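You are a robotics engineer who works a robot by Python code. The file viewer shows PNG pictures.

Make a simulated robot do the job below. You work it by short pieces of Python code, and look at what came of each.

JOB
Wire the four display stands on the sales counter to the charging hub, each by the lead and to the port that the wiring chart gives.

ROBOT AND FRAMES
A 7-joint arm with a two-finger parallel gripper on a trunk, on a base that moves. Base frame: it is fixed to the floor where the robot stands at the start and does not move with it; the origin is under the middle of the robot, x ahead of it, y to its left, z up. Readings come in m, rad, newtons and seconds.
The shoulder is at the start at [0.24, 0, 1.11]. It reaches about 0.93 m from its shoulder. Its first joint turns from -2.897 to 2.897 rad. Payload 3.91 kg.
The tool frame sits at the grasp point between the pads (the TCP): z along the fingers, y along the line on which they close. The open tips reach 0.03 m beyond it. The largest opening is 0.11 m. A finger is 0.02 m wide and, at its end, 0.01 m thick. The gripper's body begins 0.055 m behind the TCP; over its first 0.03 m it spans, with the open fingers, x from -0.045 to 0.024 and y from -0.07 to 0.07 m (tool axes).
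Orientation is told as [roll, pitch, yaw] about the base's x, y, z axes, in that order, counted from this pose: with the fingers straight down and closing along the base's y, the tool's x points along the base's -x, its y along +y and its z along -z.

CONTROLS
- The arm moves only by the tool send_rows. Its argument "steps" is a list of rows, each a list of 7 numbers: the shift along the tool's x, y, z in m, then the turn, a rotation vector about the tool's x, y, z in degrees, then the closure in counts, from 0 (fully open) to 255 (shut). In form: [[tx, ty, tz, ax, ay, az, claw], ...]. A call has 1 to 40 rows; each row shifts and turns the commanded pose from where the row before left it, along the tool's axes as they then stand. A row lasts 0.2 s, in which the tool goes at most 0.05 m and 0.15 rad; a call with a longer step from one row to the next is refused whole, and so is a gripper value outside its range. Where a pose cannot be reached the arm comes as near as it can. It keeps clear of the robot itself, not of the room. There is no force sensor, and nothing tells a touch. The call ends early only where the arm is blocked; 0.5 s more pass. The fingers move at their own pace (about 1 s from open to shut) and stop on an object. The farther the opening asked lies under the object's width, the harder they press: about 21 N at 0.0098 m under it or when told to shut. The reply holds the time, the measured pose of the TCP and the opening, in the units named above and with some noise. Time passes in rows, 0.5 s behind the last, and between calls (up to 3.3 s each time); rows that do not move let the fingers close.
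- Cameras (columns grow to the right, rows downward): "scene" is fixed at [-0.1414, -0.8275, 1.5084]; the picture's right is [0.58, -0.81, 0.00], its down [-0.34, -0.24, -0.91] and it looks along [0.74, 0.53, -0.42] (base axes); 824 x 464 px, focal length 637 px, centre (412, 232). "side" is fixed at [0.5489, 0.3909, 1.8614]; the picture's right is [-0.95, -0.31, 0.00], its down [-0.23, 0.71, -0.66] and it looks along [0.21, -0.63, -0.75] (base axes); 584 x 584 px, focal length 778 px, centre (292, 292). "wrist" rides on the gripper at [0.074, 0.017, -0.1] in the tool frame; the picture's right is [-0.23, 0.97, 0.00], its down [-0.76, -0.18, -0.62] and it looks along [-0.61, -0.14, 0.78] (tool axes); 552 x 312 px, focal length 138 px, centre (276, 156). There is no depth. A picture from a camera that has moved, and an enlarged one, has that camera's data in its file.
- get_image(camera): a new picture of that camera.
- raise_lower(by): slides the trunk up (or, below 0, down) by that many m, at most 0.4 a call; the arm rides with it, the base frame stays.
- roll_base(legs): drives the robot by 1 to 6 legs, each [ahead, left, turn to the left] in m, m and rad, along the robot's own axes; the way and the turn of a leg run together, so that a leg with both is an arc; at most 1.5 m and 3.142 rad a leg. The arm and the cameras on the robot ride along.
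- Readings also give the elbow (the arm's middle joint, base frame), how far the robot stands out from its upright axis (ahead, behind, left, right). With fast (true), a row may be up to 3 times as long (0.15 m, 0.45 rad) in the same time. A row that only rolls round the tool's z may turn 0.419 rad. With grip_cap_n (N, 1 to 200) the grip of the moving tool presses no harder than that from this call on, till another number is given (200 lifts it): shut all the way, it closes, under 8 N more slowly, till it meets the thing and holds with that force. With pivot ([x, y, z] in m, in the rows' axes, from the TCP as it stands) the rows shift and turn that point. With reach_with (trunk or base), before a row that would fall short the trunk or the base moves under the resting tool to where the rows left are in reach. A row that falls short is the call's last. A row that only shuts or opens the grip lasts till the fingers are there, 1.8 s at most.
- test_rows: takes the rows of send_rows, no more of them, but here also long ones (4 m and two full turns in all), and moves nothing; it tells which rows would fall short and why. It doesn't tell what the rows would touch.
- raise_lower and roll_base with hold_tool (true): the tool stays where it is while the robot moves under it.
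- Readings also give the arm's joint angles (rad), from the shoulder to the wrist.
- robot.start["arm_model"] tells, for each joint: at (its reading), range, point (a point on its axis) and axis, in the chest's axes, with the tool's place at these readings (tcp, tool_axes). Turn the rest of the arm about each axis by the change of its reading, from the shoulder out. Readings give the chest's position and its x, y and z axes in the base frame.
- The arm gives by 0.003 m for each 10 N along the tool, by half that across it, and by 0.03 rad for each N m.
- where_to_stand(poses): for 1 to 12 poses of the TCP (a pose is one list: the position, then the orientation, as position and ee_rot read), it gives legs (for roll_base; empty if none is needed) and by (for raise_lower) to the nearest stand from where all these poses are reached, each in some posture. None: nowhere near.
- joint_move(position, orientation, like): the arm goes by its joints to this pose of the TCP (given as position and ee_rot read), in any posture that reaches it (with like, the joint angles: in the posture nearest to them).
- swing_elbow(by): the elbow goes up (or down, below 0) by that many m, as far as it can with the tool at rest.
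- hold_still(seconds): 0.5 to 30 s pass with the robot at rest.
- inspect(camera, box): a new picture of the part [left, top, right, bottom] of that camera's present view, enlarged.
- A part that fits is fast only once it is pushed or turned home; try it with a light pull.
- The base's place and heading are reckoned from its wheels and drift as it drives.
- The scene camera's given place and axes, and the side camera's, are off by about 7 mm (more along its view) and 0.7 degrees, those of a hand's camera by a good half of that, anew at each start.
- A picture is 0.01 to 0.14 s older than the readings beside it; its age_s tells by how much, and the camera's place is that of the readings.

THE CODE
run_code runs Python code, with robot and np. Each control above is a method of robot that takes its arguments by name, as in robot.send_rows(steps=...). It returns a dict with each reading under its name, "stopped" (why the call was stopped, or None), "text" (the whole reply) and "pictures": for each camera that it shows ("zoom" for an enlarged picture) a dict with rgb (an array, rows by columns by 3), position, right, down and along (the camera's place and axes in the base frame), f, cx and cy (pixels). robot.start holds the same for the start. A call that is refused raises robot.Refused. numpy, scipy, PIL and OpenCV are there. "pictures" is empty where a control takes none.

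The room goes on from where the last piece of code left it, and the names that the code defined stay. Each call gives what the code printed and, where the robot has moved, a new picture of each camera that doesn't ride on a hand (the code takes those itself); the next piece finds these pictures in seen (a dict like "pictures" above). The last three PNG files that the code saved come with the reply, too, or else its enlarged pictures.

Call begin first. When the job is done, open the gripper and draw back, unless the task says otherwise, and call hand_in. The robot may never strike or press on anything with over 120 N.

Request:
begin()

```text
The code runs in /workdir/runs/start0.
t: 0.0
position: [0.1185, -0.3107, 1.2265]
ee_rot: [0.001, 0.002, 0.001]
finger_gap: 0.1101
joint angles: [0.733, 2.087, 0.955, 1.944, 0.834, 1.862, 0.183]
elbow: [0.4444, -0.2225, 1.3059]
trunk travel left (down, up): [-0.625, 0.057]
robot x, y, heading: [0.0008, 0.0013, 0.001]
stands out: [0.511, 0.34, 0.34, 0.381]
chest position: [0.14, 0.0003, 1.1101]
chest axes: [[1.0, 0.0, 0.0], [0.0, 1.0, 0.0], [0.0, 0.0, 1.0]]
at 0 s; pictures: scene, side
```

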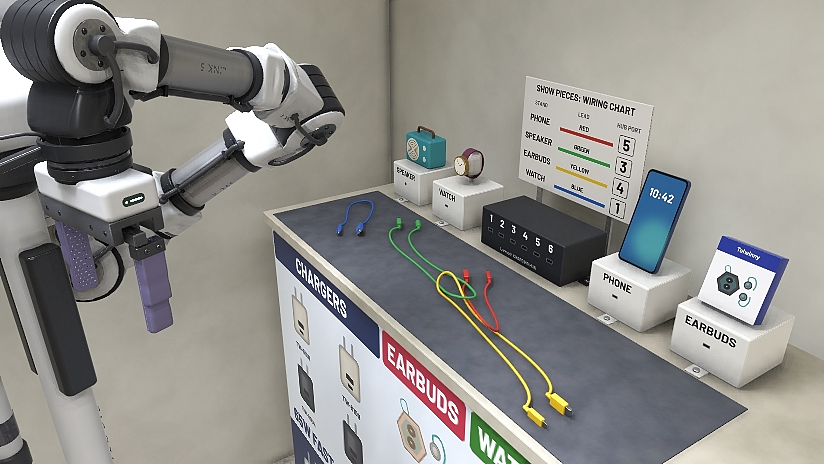

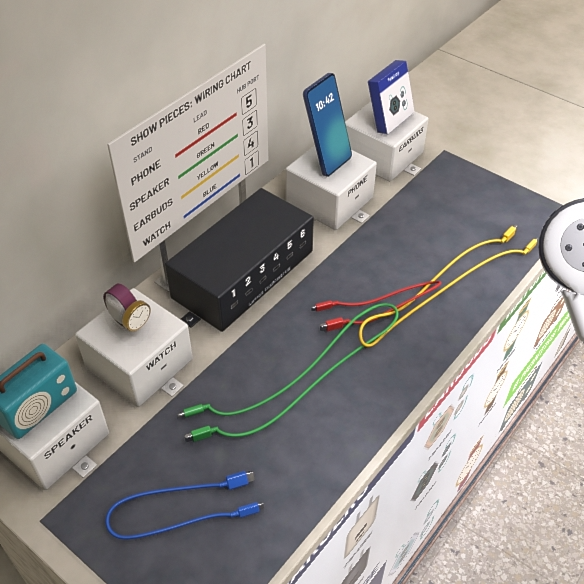

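```python
import json
print({k:v for k,v in robot.start.items() if k not in('pictures',)})
from PIL import Image
def save(a,n): Image.fromarray(np.asarray(a).astype(np.uint8)).save(n)
for c,p in robot.start['pictures'].items(): print(c,{k:v for k,v in p.items() if k!='rgb'})
r=robot.inspect(camera='scene',box=[470,60,680,300]); save(r['pictures']['zoom']['rgb'],'a.png'); print(r['text'])
r=robot.inspect(camera='side',box=[160,180,340,360]); save(r['pictures']['zoom']['rgb'],'b.png')
r=robot.get_image(camera='wrist'); save(r['pictures']['wrist']['rgb'],'c.png'); print(r['text'])
```

```text
{'stopped': None, 'text': 't: 0.0\nposition: [0.1185, -0.3107, 1.2265]\nee_rot: [0.001, 0.002, 0.001]\nfinger_gap: 0.1101\njoint angles: [0.733, 2.087, 0.955, 1.944, 0.834, 1.862, 0.183]\nelbow: [0.4444, -0.2225, 1.3059]\ntrunk travel left (down, up): [-0.625, 0.057]\nrobot x, y, heading: [0.0008, 0.0013, 0.001]\nstands out: [0.511, 0.34, 0.34, 0.381]\nchest position: [0.14, 0.0003, 1.1101]\nchest axes: [[1.0, 0.0, 0.0], [0.0, 1.0, 0.0], [0.0, 0.0, 1.0]]', 't': 0.0, 'position': [0.1185, -0.3107, 1.2265], 'ee_rot': [0.001, 0.002, 0.001], 'finger_gap': 0.1101, 'joint angles': [0.733, 2.087, 0.955, 1.944, 0.834, 1.862, 0.183], 'elbow': [0.4444, -0.2225, 1.3059], 'trunk travel left (down, up)': [-0.625, 0.057], 'robot x, y, heading': [0.0008, 0.0013, 0.001], 'stands out': [0.511, 0.34, 0.34, 0.381], 'chest position': [0.14, 0.0003, 1.1101], 'chest axes': [[1.0, 0.0, 0.0], [0.0, 1.0, 0.0], [0.0, 0.0, 1.0]], 'arm_model': {'at': [0.73304, 2.08654, 0.95417, 1.94499, 0.83444, 1.86244, 0.18326], 'range': [[-2.86234, 2.86234], [-1.15192, 2.16421], [-2.56563, 2.56563], [0.03491, 2.56563], [-2.86234, 2.86234], [-2.00713, 2.00713], [-3.00197, 3.00197]], 'point': [[0.1, 0.0, 0.1], [0.1, 0.0, 0.0], [0.1698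, -0.0629, 0.0533], [0.306, -0.2242, 0.1953], [0.209, -0.2687, 0.2512], [-0.0216, -0.3113, 0.3216], [-0.0216, -0.3113, 0.2516]], 'axis': [[0.0, 0.0, -1.0], [-0.6691, -0.7431, 0.0], [0.6465, -0.5821, 0.4932], [-0.088, -0.699, -0.7097], [-0.9417, -0.1738, 0.288], [0.1815, -0.9834, -0.0002], [-0.0004, 0.0001, -1.0]], 'slides': [False, False, False, False, False, False, False], 'tcp': [-0.0217, -0.3112, 0.1166], 'tool_axes': [[-1.0, 0.0007, 0.0004], [0.0007, 1.0, 0.0001], [-0.0004, 0.0001, -1.0]]}}
scene {'position': array([-0.1414, -0.8275,  1.5084]), 'right': array([ 0.5821, -0.8131,  0.    ]), 'down': array([-0.3404, -0.2437, -0.9082]), 'along': array([ 0.7385,  0.5286, -0.4186]), 'f': 637.4, 'cx': 412.0, 'cy': 232.0, 'age_s': 0.051}
wrist {'position': array([ 0.0446, -0.2939,  1.3255]), 'right': array([0.2277, 0.9738, 0.    ]), 'down': array([ 0.7613, -0.178 ,  0.6235]), 'along': array([ 0.6071, -0.142 , -0.7819]), 'f': 138.3, 'cx': 276.0, 'cy': 156.0, 'age_s': 0.046}
side {'position': array([0.5489, 0.3909, 1.8614]), 'right': array([-0.9503, -0.3115,  0.    ]), 'down': array([-0.2328,  0.7102, -0.6644]), 'along': array([ 0.2069, -0.6313, -0.7474]), 'f': 778.4, 'cx': 292.0, 'cy': 292.0, 'age_s': 0.025}
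1.93 times; it has an f, cx and cy of its own
taken
at 0 s; pictures: a.png, b.png, c.png
```

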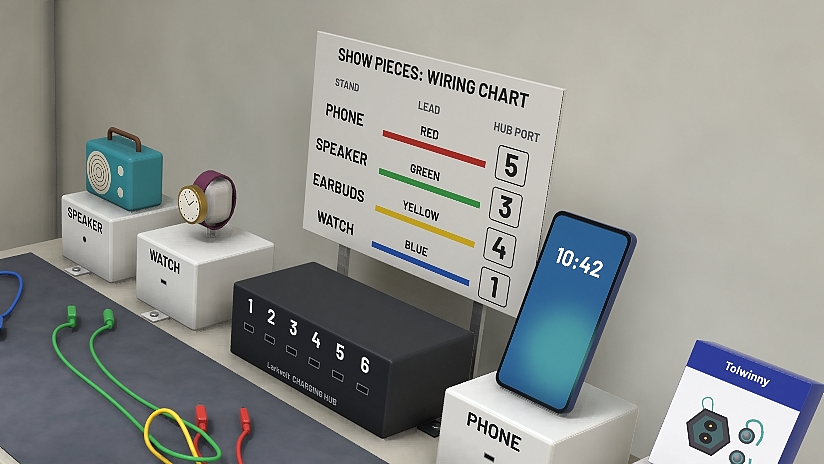

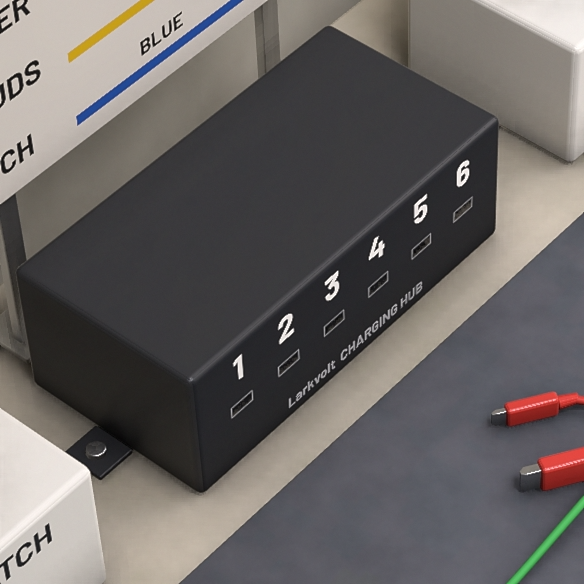

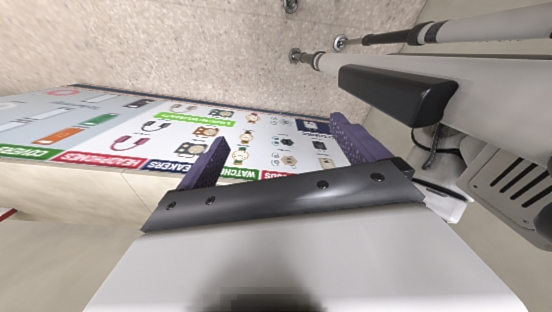

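```python
def zoom(cam,box,n=None):
    r=robot.inspect(camera=cam,box=box); p=r['pictures']['zoom']
    if n: save(p['rgb'],n)
    return p
z1=zoom('side',[170,390,280,530],'a.png')
z2=zoom('side',[300,260,450,370],'b.png')
z3=zoom('side',[470,200,560,290],'c.png')
```

```text
at 0 s; pictures: a.png, b.png, c.png
```

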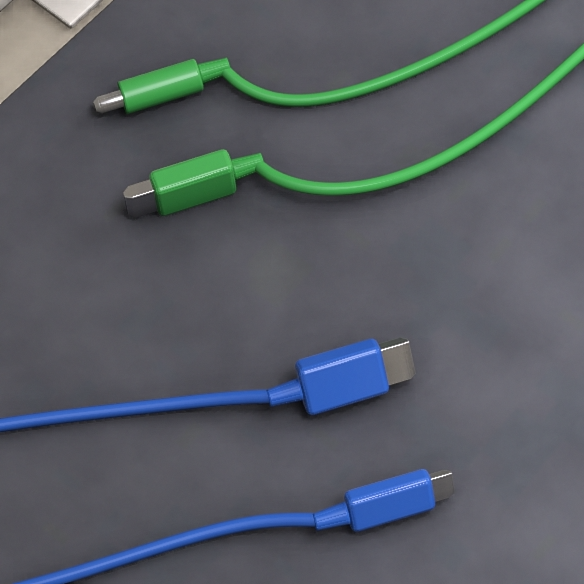

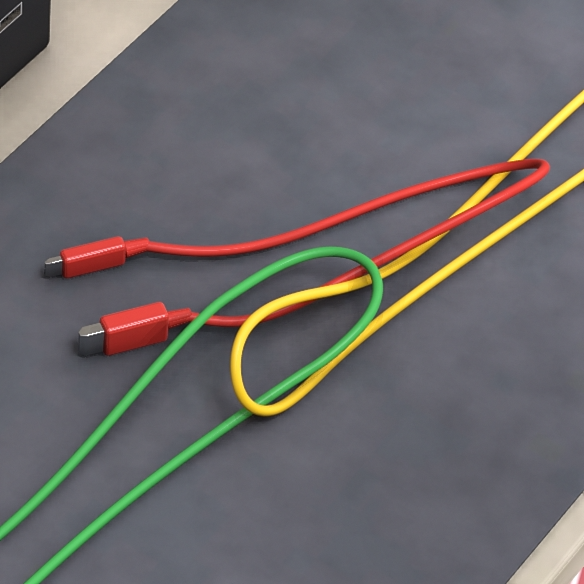

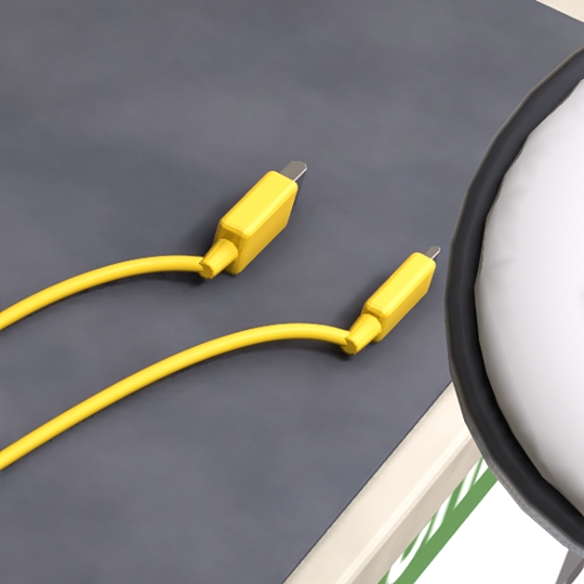

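```python
z4=zoom('scene',[380,150,520,240],'a.png')
z5=zoom('scene',[575,260,745,390],'b.png')
z6=zoom('scene',[420,255,590,440],'c.png')
```

```text
at 0 s; pictures: a.png, b.png, c.png
```

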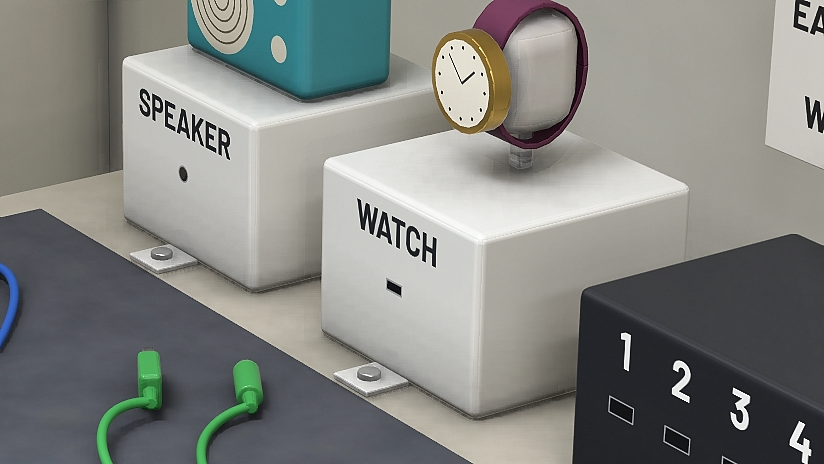

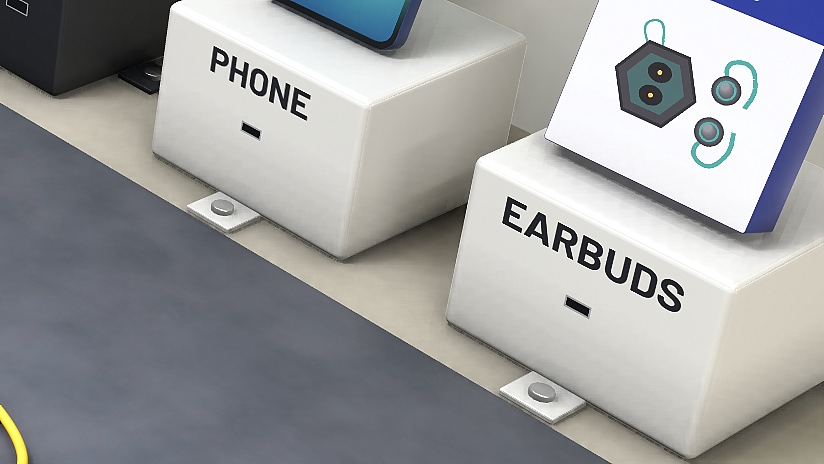

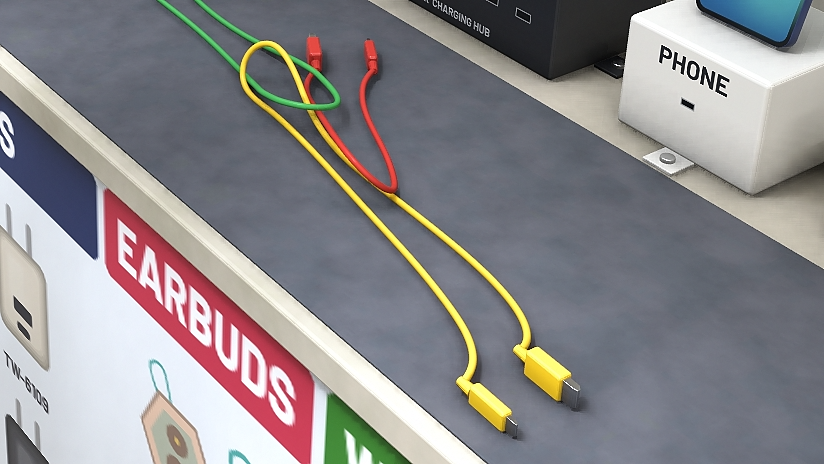

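```python
def zc(cam,u,v,k=6):
    W,H={'scene':(824,464),'side':(584,584),'wrist':(552,312)}[cam]
    w,h=W/k,H/k
    l=min(max(u-w/2,0),W-w); t=min(max(v-h/2,0),H-h)
    return zoom(cam,[l,t,l+w,t+h])
import cv2
def up(p,s=1.5,crop=None):
    a=p['rgb']
    if crop: a=a[crop[1]:crop[3],crop[0]:crop[2]]
    return cv2.resize(a,None,fx=s,fy=s,interpolation=cv2.INTER_CUBIC)
pa=zc('scene',375,222); save(up(pa),'a.png')
pb=zc('scene',520,242); save(up(pb),'b.png')
pc=zc('scene',470,292); save(up(pc),'c.png')
for p in (pa,pb,pc): print(p['f'],p['cx'],p['cy'],p['rgb'].shape)
```

```text
3821.2 633.8 291.9 (464, 824, 3)
3821.2 -235.4 172.1 (464, 824, 3)
3821.2 64.3 -127.7 (464, 824, 3)
at 0 s; pictures: a.png, b.png, c.png
```

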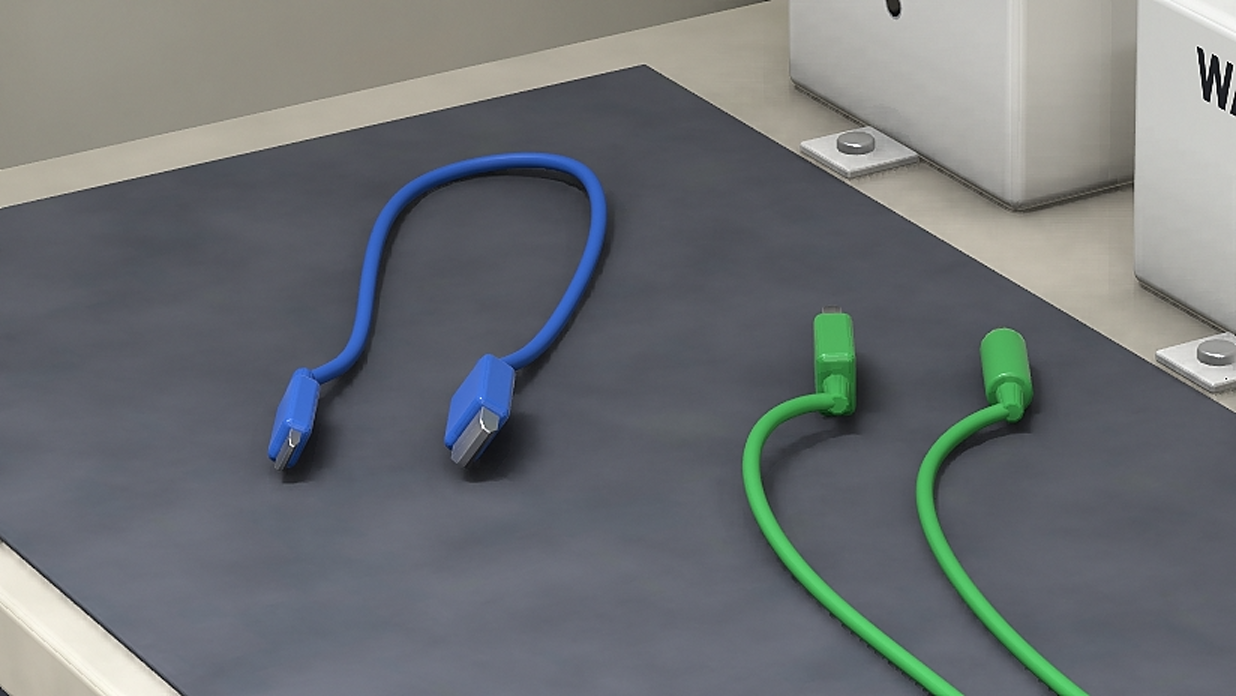

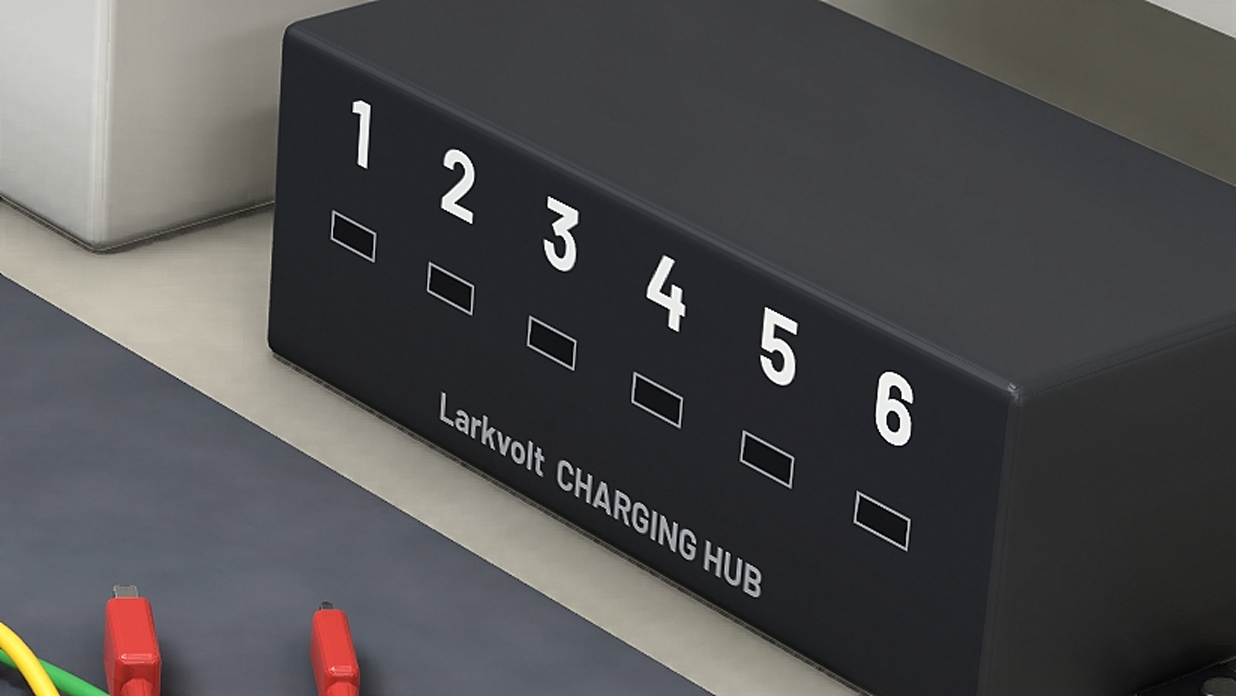

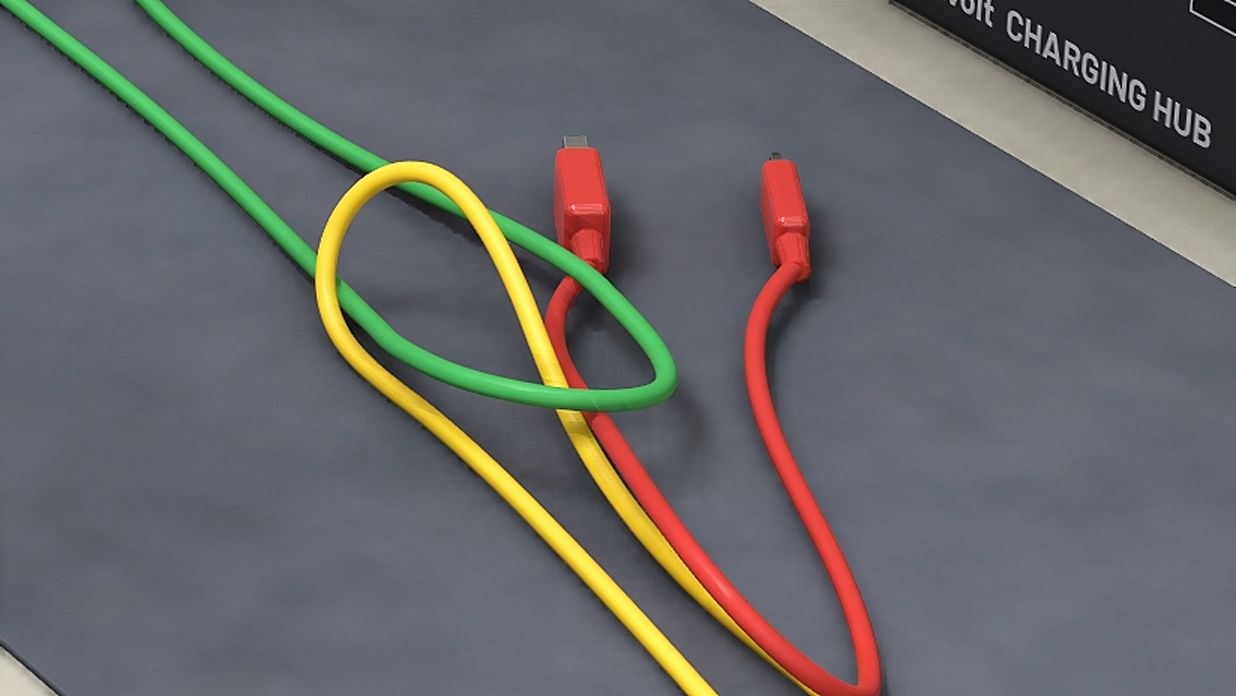

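```python
from scipy.spatial.transform import Rotation as Rot
np.set_printoptions(precision=4,suppress=True,linewidth=160)
def ray(p,u,v):
    d=np.array(p['along'])+np.array(p['right'])*(u-p['cx'])/p['f']+np.array(p['down'])*(v-p['cy'])/p['f']
    return np.array(p['position']),d/np.linalg.norm(d)
def tri(*rs):
    A=np.zeros((3,3));b=np.zeros(3)
    for o,d in rs:
        M=np.eye(3)-np.outer(d,d);A+=M;b+=M@o
    x=np.linalg.solve(A,b)
    return x,[round(float(np.linalg.norm(np.cross(x-o,d))),4) for o,d in rs]
def proj(p,X):
    d=np.asarray(X)-p['position']; z=d@p['along']
    return np.stack([p['cx']+p['f']*(d@p['right'])/z,p['cy']+p['f']*(d@p['down'])/z],-1)
def onz(r,z): o,d=r; return o+d*(z-o[2])/d[2]
S=robot.start['pictures']['scene'];D=robot.start['pictures']['side']
pts={'p1':((490.9,218.3),(234.6,304.2)),'p6':((549.6,261.6),(302.6,244.5)),'spk':((411,183.6),(73,447)),'wat':((447,205.8),(164,367)),'pho':((614,297),(357,195)),'ear':((706.5,347),(409.5,150)),
'matFL':((378,191.5),(40,521)),'matFR':((747,409),(444,151)),'bA':((359,229),(237,480)),'bC':((340,229),(249,509)),'gA':((399,222),(202,433)),'gB':((418,223),(194,411)),'rA':((466,274),(335,323)),'rC':((488,275),(325,305)),'yA':((558,402),(510,233)),'yC':((536,416),(530,245))}
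for k,(a,b) in pts.items(): print(k,*tri(ray(S,*a),ray(D,*b)))
```

```text
p1 [ 0.8628 -0.2884  1.0106] [0.0087, 0.0087]
p6 [ 0.8057 -0.445   0.9927] [0.0013, 0.0013]
spk [ 0.9804 -0.0142  0.9883] [0.0075, 0.0075]
wat [ 0.916  -0.1594  0.9923] [0.0025, 0.0025]
pho [ 0.7524 -0.5804  0.9948] [0.0009, 0.0009]
ear [ 0.6961 -0.7308  0.9924] [0.0004, 0.0004]
matFL [0.9813 0.0792 0.9511] [0.0019, 0.0019]
matFR [ 0.6417 -0.7991  0.9539] [0.0015, 0.0015]
bA [ 0.7653 -0.0428  0.9641] [0.0014, 0.0014]
bC [ 0.7389 -0.0118  0.9646] [0.0035, 0.0035]
gA [ 0.8344 -0.0925  0.9668] [0.0029, 0.0029]
gB [ 0.8595 -0.1234  0.9632] [0.0032, 0.0032]
rA [ 0.7182 -0.327   0.9687] [0.0025, 0.0025]
rC [ 0.7426 -0.3581  0.966 ] [0.0021, 0.0021]
yA [ 0.4962 -0.6003  0.9679] [0.001, 0.001]
yC [ 0.461  -0.587   0.9633] [0.0008, 0.0008]
at 0 s; pictures: none, as the robot has not moved
```

```python
r=robot.roll_base(legs=[[0,0,-0.368],[0.16,-0.04,0]]); print(r['text'])
```

```text
t: 2.9
position: [0.1347, -0.4277, 1.2265]
ee_rot: [0.0, 0.001, -0.364]
finger_gap: 0.1101
joint angles: [0.733, 2.086, 0.955, 1.944, 0.834, 1.862, 0.183]
elbow: [0.471, -0.4624, 1.3049]
trunk travel left (down, up): [-0.625, 0.057]
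robot x, y, heading: [0.1337, -0.0941, -0.362]
stands out: [0.511, 0.34, 0.34, 0.381]
chest position: [0.2657, -0.1445, 1.1094]
chest axes: [[0.9343, -0.3564, -0.0005], [0.3564, 0.9343, 0.0002], [0.0004, -0.0003, 1.0]]
at 3 s; pictures: scene, side
```

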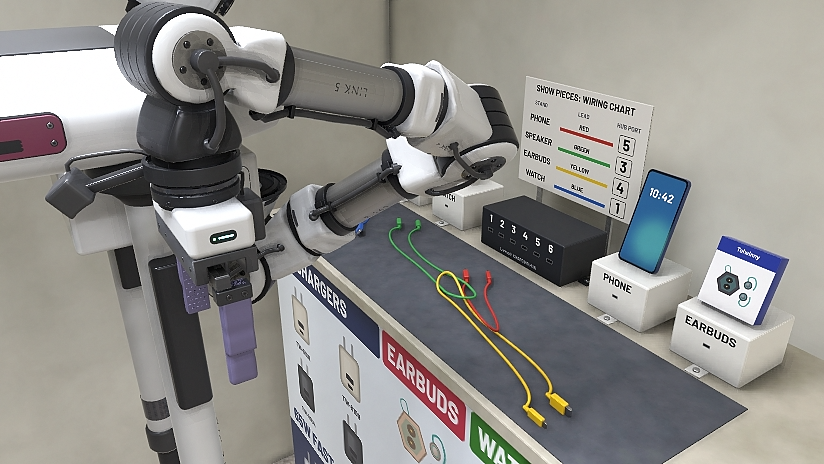

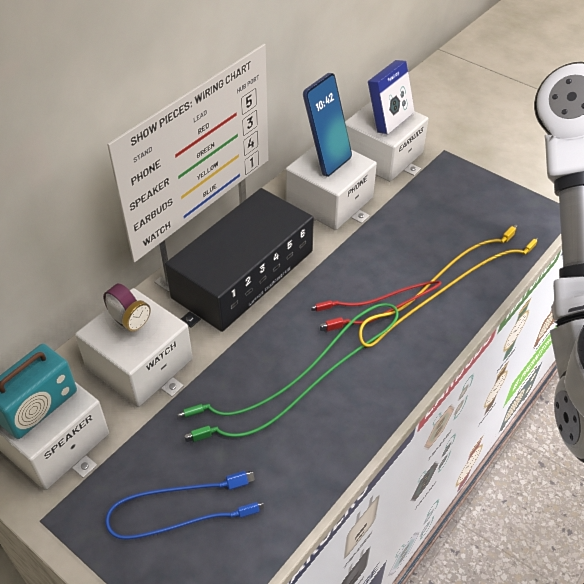

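```python
YAW=-0.368
RC=Rot.from_euler('z',YAW).as_matrix()   # counter axes in base
R0=np.diag([-1.,1,-1])
def Rx(a): return Rot.from_euler('x',a,degrees=True).as_matrix()
def Ry(a): return Rot.from_euler('y',a,degrees=True).as_matrix()
def Rz(a): return Rot.from_euler('z',a,degrees=True).as_matrix()
def ori(yaw=0,tilt=0,roll=0):
    "tool axes in counter frame; tilt>0: fingers point forward (body leans back); roll about forward axis"
    return Rz(yaw)@Rx(roll)@Ry(-tilt)@R0
def pose_of(r):
    return RC.T@np.array(r['position']), RC.T@Rot.from_euler('xyz',r['ee_rot']).as_matrix()@R0
def camC(p):
    q=dict(p)
    for k in('position','right','down','along'): q[k]=RC.T@np.array(p[k])
    return q
class St: pass
st=St(); st.last=r; st.p,st.R=pose_of(r); st.claw=0
def mkrows(wps,p,R,claw,step=0.03,astep=7.):
    rows=[]
    for wp in wps:
        p1,R1=wp[0],wp[1]
        p1=p if p1 is None else np.array(p1,float); R1=R if R1 is None else R1
        rv=Rot.from_matrix(R.T@R1).as_rotvec()
        s=wp[2] if len(wp)>2 else step
        n=int(max(1,np.ceil(np.linalg.norm(p1-p)/s-1e-9),np.ceil(np.degrees(np.linalg.norm(rv))/astep-1e-9)))
        dp=(p1-p)/n; dR=Rot.from_rotvec(rv/n).as_matrix()
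        for i in range(n):
            rows.append([float(x) for x in list(R.T@dp)+list(np.degrees(rv/n))]+[int(claw)])
            R=R@dR
        p,R=p1,R1
    return rows,p,R
def show(r):
    p,R=pose_of(r)
    print('t',r['t'],'p',p,'err mm',(p-st.p)*1e3,'rot err',np.degrees(Rot.from_matrix(R@st.R.T).as_rotvec()).round(2),'gap',r['finger_gap'],'q',r['joint angles'],'elb',(RC.T@r['elbow']).round(2),'STOP' if r['stopped'] else '',r['stopped'] or '')
def path(wps,step=0.03,astep=7.,quiet=False,**kw):
    rows,p,R=mkrows(wps,st.p,st.R,st.claw,step,astep)
    for i in range(0,len(rows),40):
        r=robot.send_rows(steps=rows[i:i+40],**kw); st.last=r
        if r['stopped']:
            print(r['text']); st.p,st.R=pose_of(r); raise RuntimeError('stopped: '+str(r['stopped']))
    st.p,st.R=p,R
    if not quiet: show(r)
    return r
def go(p=None,R=None,**kw): return path([(p,R)],**kw)
def test(wps):
    rows,p,R=mkrows(wps,st.p,st.R,st.claw,0.05,8.5)
    t=robot.test_rows(steps=rows[:40]); print(len(rows),t['text']); return t
print(st.p,st.R)
t=test([([0.55,-0.38,1.22],ori()),([0.72,-0.2,1.18],ori()),([0.74,-0.04,1.15],ori())])
```

```text
[ 0.2795 -0.3506  1.2265] [[-1.    -0.004 -0.001]
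 [-0.004  1.    -0.   ]
 [ 0.001  0.    -1.   ]]
16 every row is in reach
at 3 s; pictures: scene, side
```

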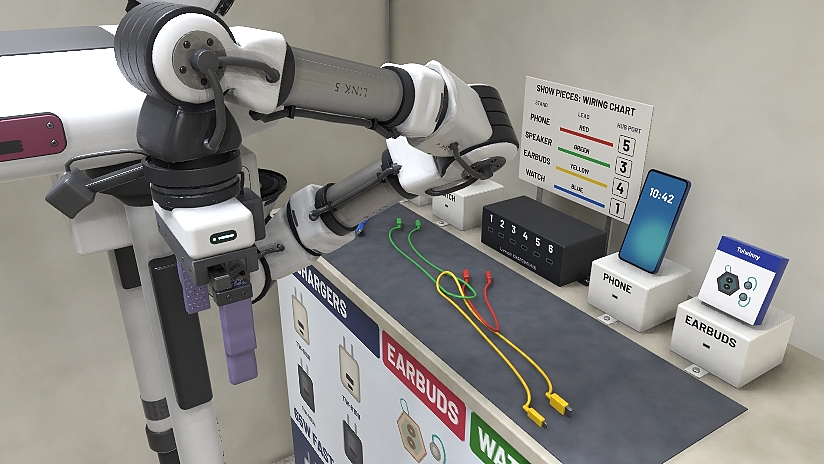

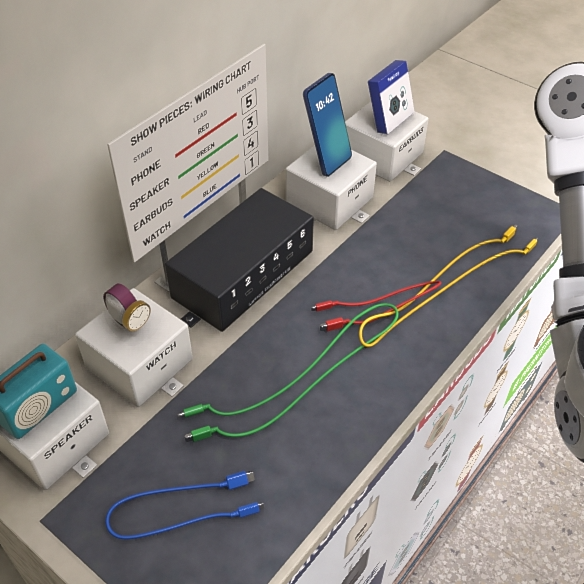

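```python
REF={}
for k,(u,v) in {'hubL':(245,295),'hubR':(290,258),'spk':(73,447),'wat':(164,367),'pho':(357,195),'ear':(409,150)}.items(): REF['side',k]=camC(zc('side',u,v))
for k,(u,v) in {'hub':(520,242),'pho':(614,297),'ear':(706,347)}.items(): REF['scene',k]=camC(zc('scene',u,v))
REF['scene','sw']=camC(z4)
r=path([([0.55,-0.38,1.22],ori()),([0.72,-0.2,1.18],ori()),([0.76,-0.04,1.12],ori())])
def wrist(n='w.png',s=2):
    p=camC(robot.get_image(camera='wrist')['pictures']['wrist'])
    if n: save(cv2.resize(p['rgb'],None,fx=s,fy=s,interpolation=cv2.INTER_CUBIC)[::-1,::-1],n)
    return p
w=wrist()
```

```text
t 8.3 p [ 0.7592 -0.0394  1.1202] err mm [-0.791   0.5867  0.2   ] rot err [-0.11  0.06  0.17] gap 0.1101 q [-1.138, 1.881, 1.117, 2.101, 1.063, 1.777, 2.053] elb [0.57 0.26 1.23]
at 8 s; pictures: scene, side, w.png
```

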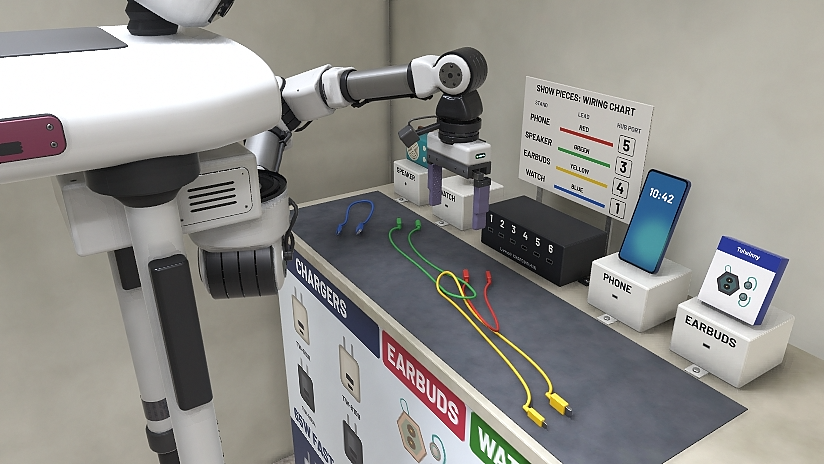

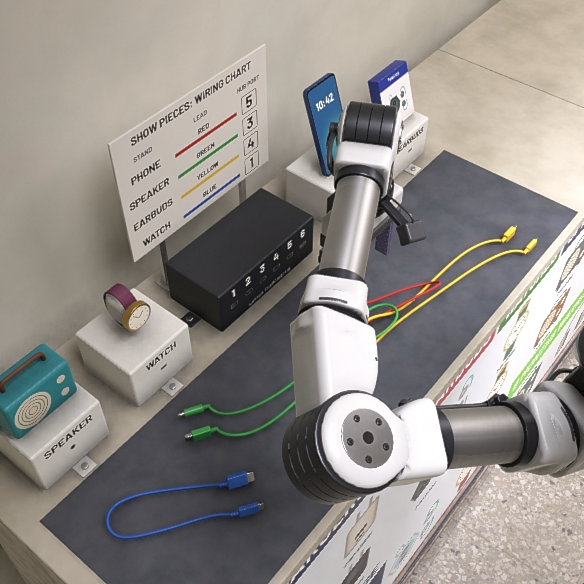

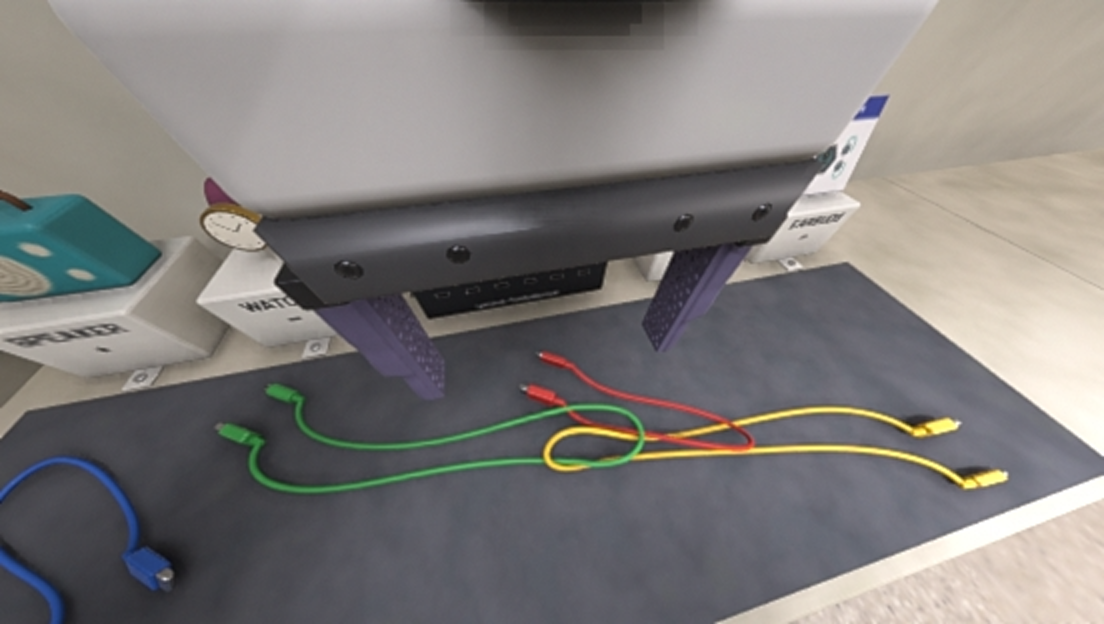

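```python
import time
r=robot.swing_elbow(by=0.08); show(r)
def zat(cam,X,k=6,base=None):
    "zoom centred on the counter-frame point X"
    if base is None:
        base=camC(robot.get_image(camera=cam)['pictures'][cam]) if cam=='wrist' else camC(robot.start['pictures'][cam])
    u,v=proj(base,X)
    return camC(zc(cam,u,v,k))
t0=time.time()
r=go([0.80,-0.04,1.04],ori(0,25))
w=wrist()
p=zat('scene',st.p,4); save(up(p),'a.png')
p=zat('wrist',[0.91,-0.04,0.993],3); save(up(p,2)[::-1,::-1],'b.png')
print(time.time()-t0, [k for k in r['pictures']])
```

```text
t 9.3 p [ 0.7594 -0.0397  1.12  ] err mm [-0.5898  0.3428  0.    ] rot err [0.06 0.11 0.17] gap 0.1101 q [-1.234, 2.089, 1.21, 2.105, 0.948, 1.583, 2.171] elb [0.53 0.24 1.3 ]  
t 10.6 p [ 0.8    -0.0396  1.041 ] err mm [-0.0109  0.4481  1.    ] rot err [ 0.1  -0.1   0.22] gap 0.1101 q [-1.244, 1.836, 1.29, 2.375, 1.595, 1.401, 1.937] elb [0.54 0.28 1.21]  
6.869922637939453 []
at 11 s; pictures: scene, side, w.png, a.png, b.png
```

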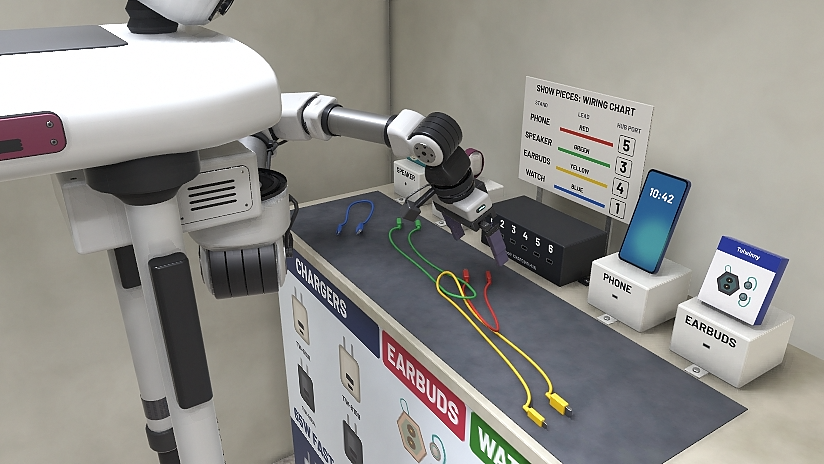

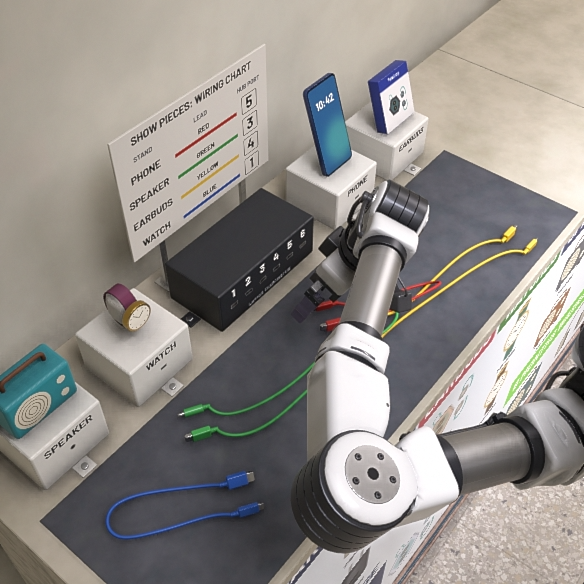

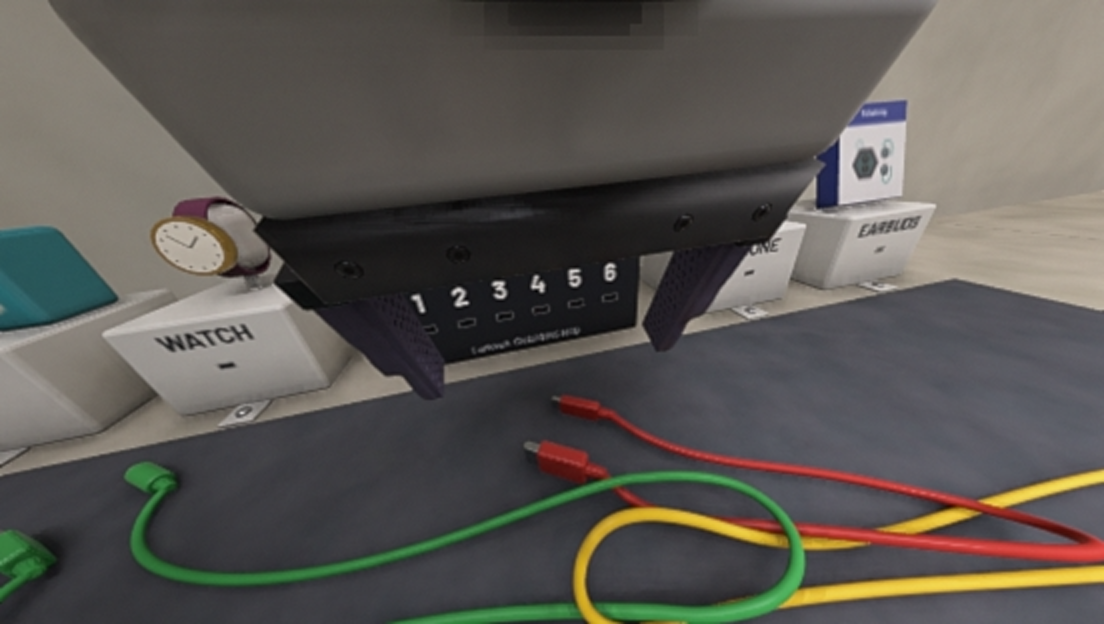

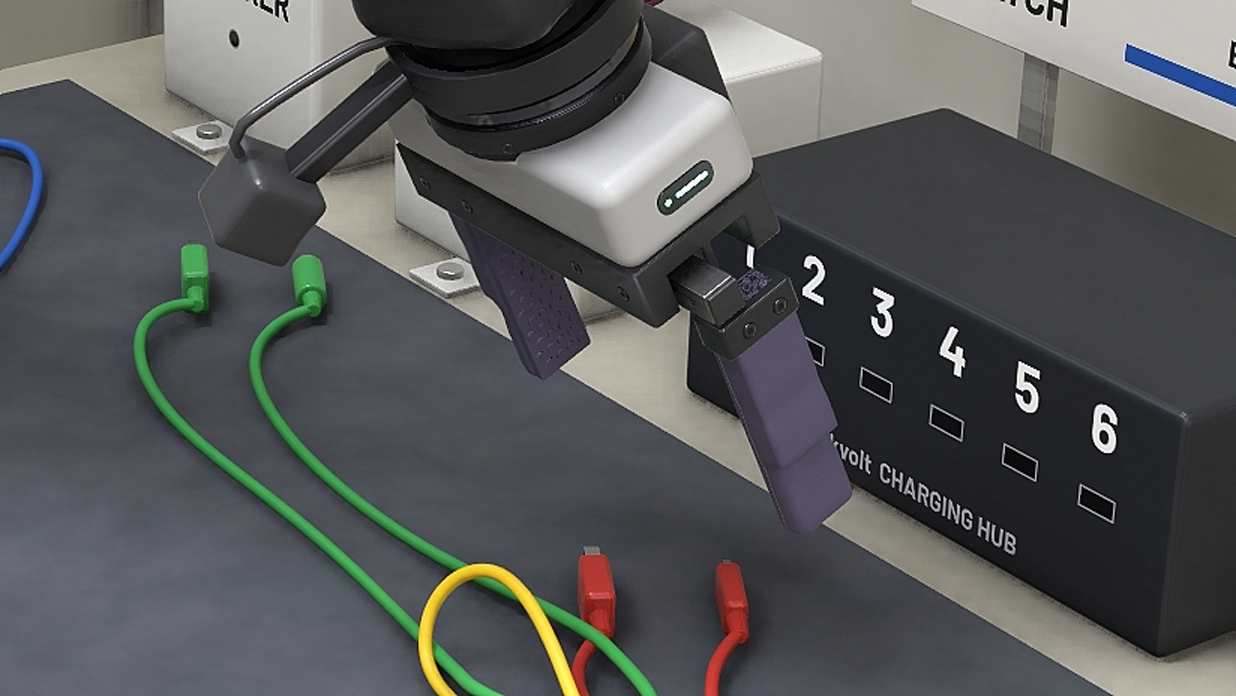

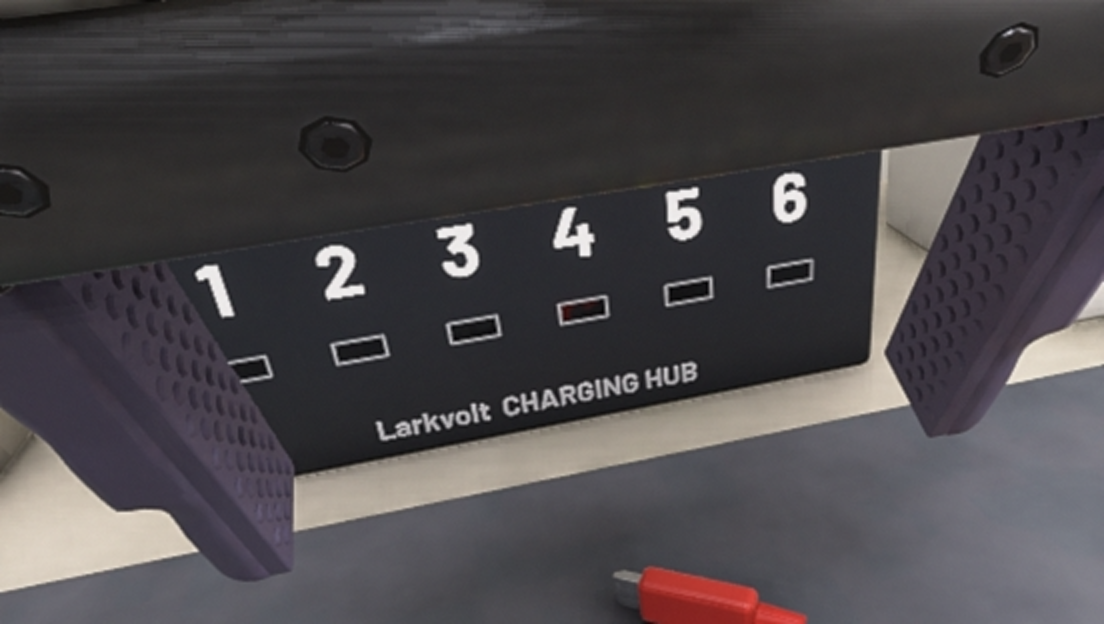

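```python
L0={'h%d'%(i+1):np.array([0.911,0.035-0.03*i,0.993]) for i in range(6)}
for k,(a,b) in pts.items():
    if k in('spk','wat','pho','ear'): L0[k]=RC.T@tri(ray(S,*a),ray(D,*b))[0]
print(L0)
VIEWS=[]
def grab(targets,k=4):
    base=camC(robot.get_image(camera='wrist')['pictures']['wrist'])
    for X in targets:
        p=zat('wrist',X,k,base); p['tcp']=st.p.copy(); p['R']=st.R.copy(); p['meas']=pose_of(st.last); VIEWS.append(p)
hubc=[0.911,-0.04,0.993]
plan=[([0.80,-0.04,1.04],ori(0,25)),([0.85,-0.04,1.045],ori(0,20)),([0.83,0.02,1.05],ori(-30,25)),([0.83,-0.10,1.05],ori(30,25)),([0.84,-0.04,1.07],ori(0,10)),([0.83,-0.04,1.06],ori(0,25,20)),([0.83,-0.04,1.06],ori(0,25,-20))]
for p,R in plan:
    go(p,R); grab([hubc],3)
im=np.vstack([np.hstack([VIEWS[i]['rgb'][::-1,::-1] for i in (j,j+1)]) for j in (0,2,4)]); save(im,'a.png')
```

```text
{'h1': array([0.911, 0.035, 0.993]), 'h2': array([0.911, 0.005, 0.993]), 'h3': array([ 0.911, -0.025,  0.993]), 'h4': array([ 0.911, -0.055,  0.993]), 'h5': array([ 0.911, -0.085,  0.993]), 'h6': array([ 0.911, -0.115,  0.993]), 'spk': array([0.9199, 0.3394, 0.9883]), 'wat': array([0.912 , 0.1808, 0.9923]), 'pho': array([ 0.9109, -0.2709,  0.9948]), 'ear': array([ 0.9124, -0.4315,  0.9924])}
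t 10.9 p [ 0.7998 -0.0401  1.0415] err mm [-0.2402 -0.069   1.5   ] rot err [ 0.1  -0.21  0.22] gap 0.1101 q [-1.246, 1.836, 1.288, 2.379, 1.593, 1.401, 1.937] elb [0.54 0.28 1.21]  
t 11.9 p [ 0.8496 -0.0414  1.0479] err mm [-0.4128 -1.4351  2.9   ] rot err [ 0.   -0.11  0.17] gap 0.1101 q [-1.131, 1.85, 1.339, 2.162, 1.52, 1.433, 2.056] elb [0.58 0.26 1.22]  
t 13.4 p [0.8314 0.02   1.0538] err mm [1.3578 0.0215 3.8   ] rot err [ 0.18 -0.21  0.04] gap 0.1101 q [-1.377, 1.663, 1.241, 2.194, 1.443, 1.368, 2.806] elb [0.5  0.3  1.16]  
t 15.6 p [ 0.8294 -0.1008  1.0538] err mm [-0.6173 -0.7767  3.8   ] rot err [ 0.12 -0.11 -0.18] gap 0.1101 q [-0.888, 1.953, 1.372, 2.189, 1.571, 1.627, 1.297] elb [0.64 0.2  1.25]  
t 17.2 p [ 0.8387 -0.0422  1.0713] err mm [-1.2677 -2.1907  1.3   ] rot err [-0.17 -0.08 -0.14] gap 0.1101 q [-1.063, 1.801, 1.253, 2.049, 1.367, 1.646, 2.112] elb [0.6  0.25 1.2 ]  
t 18.5 p [ 0.831  -0.0409  1.0607] err mm [ 1.0419 -0.8689  0.7   ] rot err [ 0.25 -0.13 -0.22] gap 0.1101 q [-1.025, 1.944, 1.353, 2.258, 1.676, 1.672, 1.976] elb [0.6  0.23 1.25]  
t 20.1 p [ 0.8295 -0.0394  1.0624] err mm [-0.4814  0.5802  2.4   ] rot err [ 0.02 -0.15  0.16] gap 0.1101 q [-1.274, 1.559, 1.178, 2.262, 1.531, 1.363, 2.051] elb [0.54 0.3  1.12]
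at 20 s; pictures: scene, side, a.png
```

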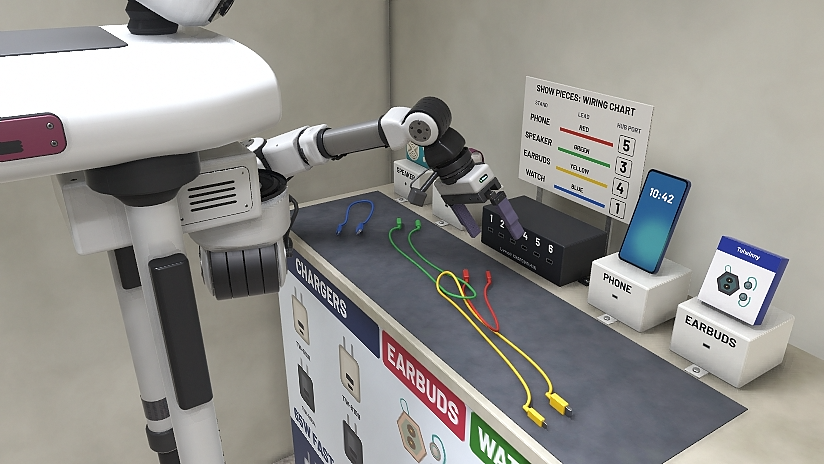

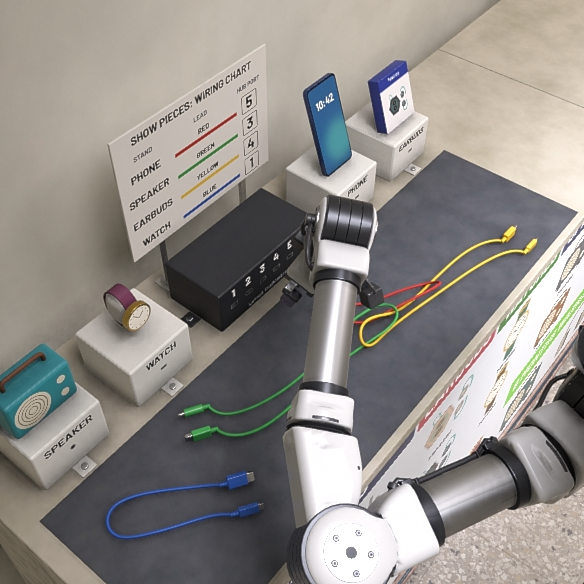

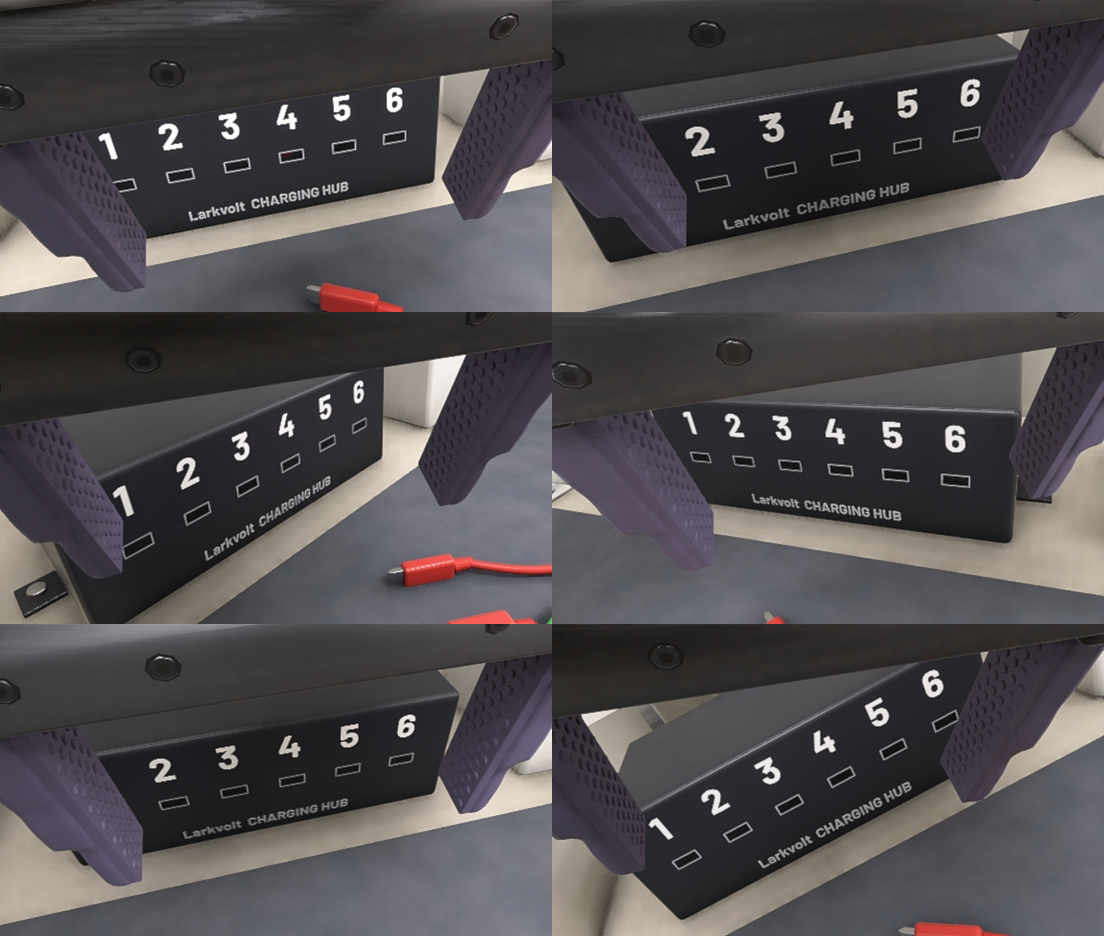

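```python
r=robot.swing_elbow(by=0.2); show(r)
A=[]
for i in range(6):
    r=robot.hold_still(seconds=0.5); p,R=pose_of(r); A.append(list((p-st.p)*1e3)+list(np.degrees(Rot.from_matrix(R@st.R.T).as_rotvec())))
print(np.array(A))
A=[]
for i in range(6):
    r=robot.send_rows(steps=[[0,0,0,0,0,0,0]]); p,R=pose_of(r); A.append(list((p-st.p)*1e3)+list(np.degrees(Rot.from_matrix(R@st.R.T).as_rotvec())))
print(np.array(A))
for i in range(5):
    g=robot.get_image(camera='wrist'); w=camC(g['pictures']['wrist']); print(w['position'],w['along'],w['right'],list(g.keys()))
print(r['text'])
```

```text
t 21.4 p [ 0.8301 -0.0392  1.0615] err mm [0.0785 0.796  1.5   ] rot err [ 0.14 -0.25  0.21] gap 0.1101 q [-1.403, 1.988, 1.365, 2.262, 1.285, 0.925, 2.126] elb [0.49 0.28 1.26]  
[[ 0.2864  1.0905  1.5     0.0786 -0.1969  0.1832]
 [ 0.3224  0.9972  1.5     0.0786 -0.1969  0.1832]
 [ 0.3224  0.9972  1.5     0.0786 -0.1969  0.1832]
 [ 0.3224  0.9972  1.5     0.0786 -0.1969  0.1832]
 [ 0.3224  0.9972  1.5     0.0786 -0.1969  0.1832]
 [ 0.3224  0.9972  1.5     0.0786 -0.1969  0.1832]]
[[ 0.3224  0.9972  1.5     0.0786 -0.1969  0.1832]
 [ 0.3224  0.9972  1.5     0.0786 -0.1969  0.1832]
 [ 0.3224  0.9972  1.5     0.0786 -0.1969  0.1832]
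 [ 0.3224  0.9972  1.5     0.0786 -0.1969  0.1832]
 [ 0.3224  0.9972  1.5     0.0786 -0.1969  0.1832]
 [ 0.3224  0.9972  1.5     0.0786 -0.1969  0.1832]]
[ 0.7189 -0.004   1.1105] [ 0.8816 -0.2851 -0.3762] [ 0.2048  0.9491 -0.2394] ['stopped', 'text', 'taken', 'pictures']
[ 0.7189 -0.004   1.1105] [ 0.8816 -0.2851 -0.3762] [ 0.2048  0.9491 -0.2394] ['stopped', 'text', 'taken', 'pictures']
[ 0.7189 -0.004   1.1105] [ 0.8816 -0.2851 -0.3762] [ 0.2048  0.9491 -0.2394] ['stopped', 'text', 'taken', 'pictures']
[ 0.7189 -0.004   1.1105] [ 0.8816 -0.2851 -0.3762] [ 0.2048  0.9491 -0.2394] ['stopped', 'text', 'taken', 'pictures']
[ 0.7189 -0.004   1.1105] [ 0.8816 -0.2851 -0.3762] [ 0.2048  0.9491 -0.2394] ['stopped', 'text', 'taken', 'pictures']
t: 26.2
position: [0.7607, -0.3351, 1.0615]
ee_rot: [-0.381, -0.412, -0.207]
finger_gap: 0.1101
joint angles: [-1.403, 1.984, 1.363, 2.262, 1.286, 0.927, 2.128]
elbow: [0.5562, 0.0831, 1.2591]
joints allow a turn about the tool's z of: [0.873, 0.0]
trunk travel left (down, up): [-0.625, 0.057]
robot x, y, heading: [0.1341, -0.0944, -0.362]
stands out: [0.692, 0.34, 0.393, 0.34]
chest position: [0.266, -0.1451, 1.1095]
chest axes: [[0.9343, -0.3564, 0.0], [0.3564, 0.9343, 0.0], [0.0, 0.0, 1.0]]
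at 26 s; pictures: scene, side
```

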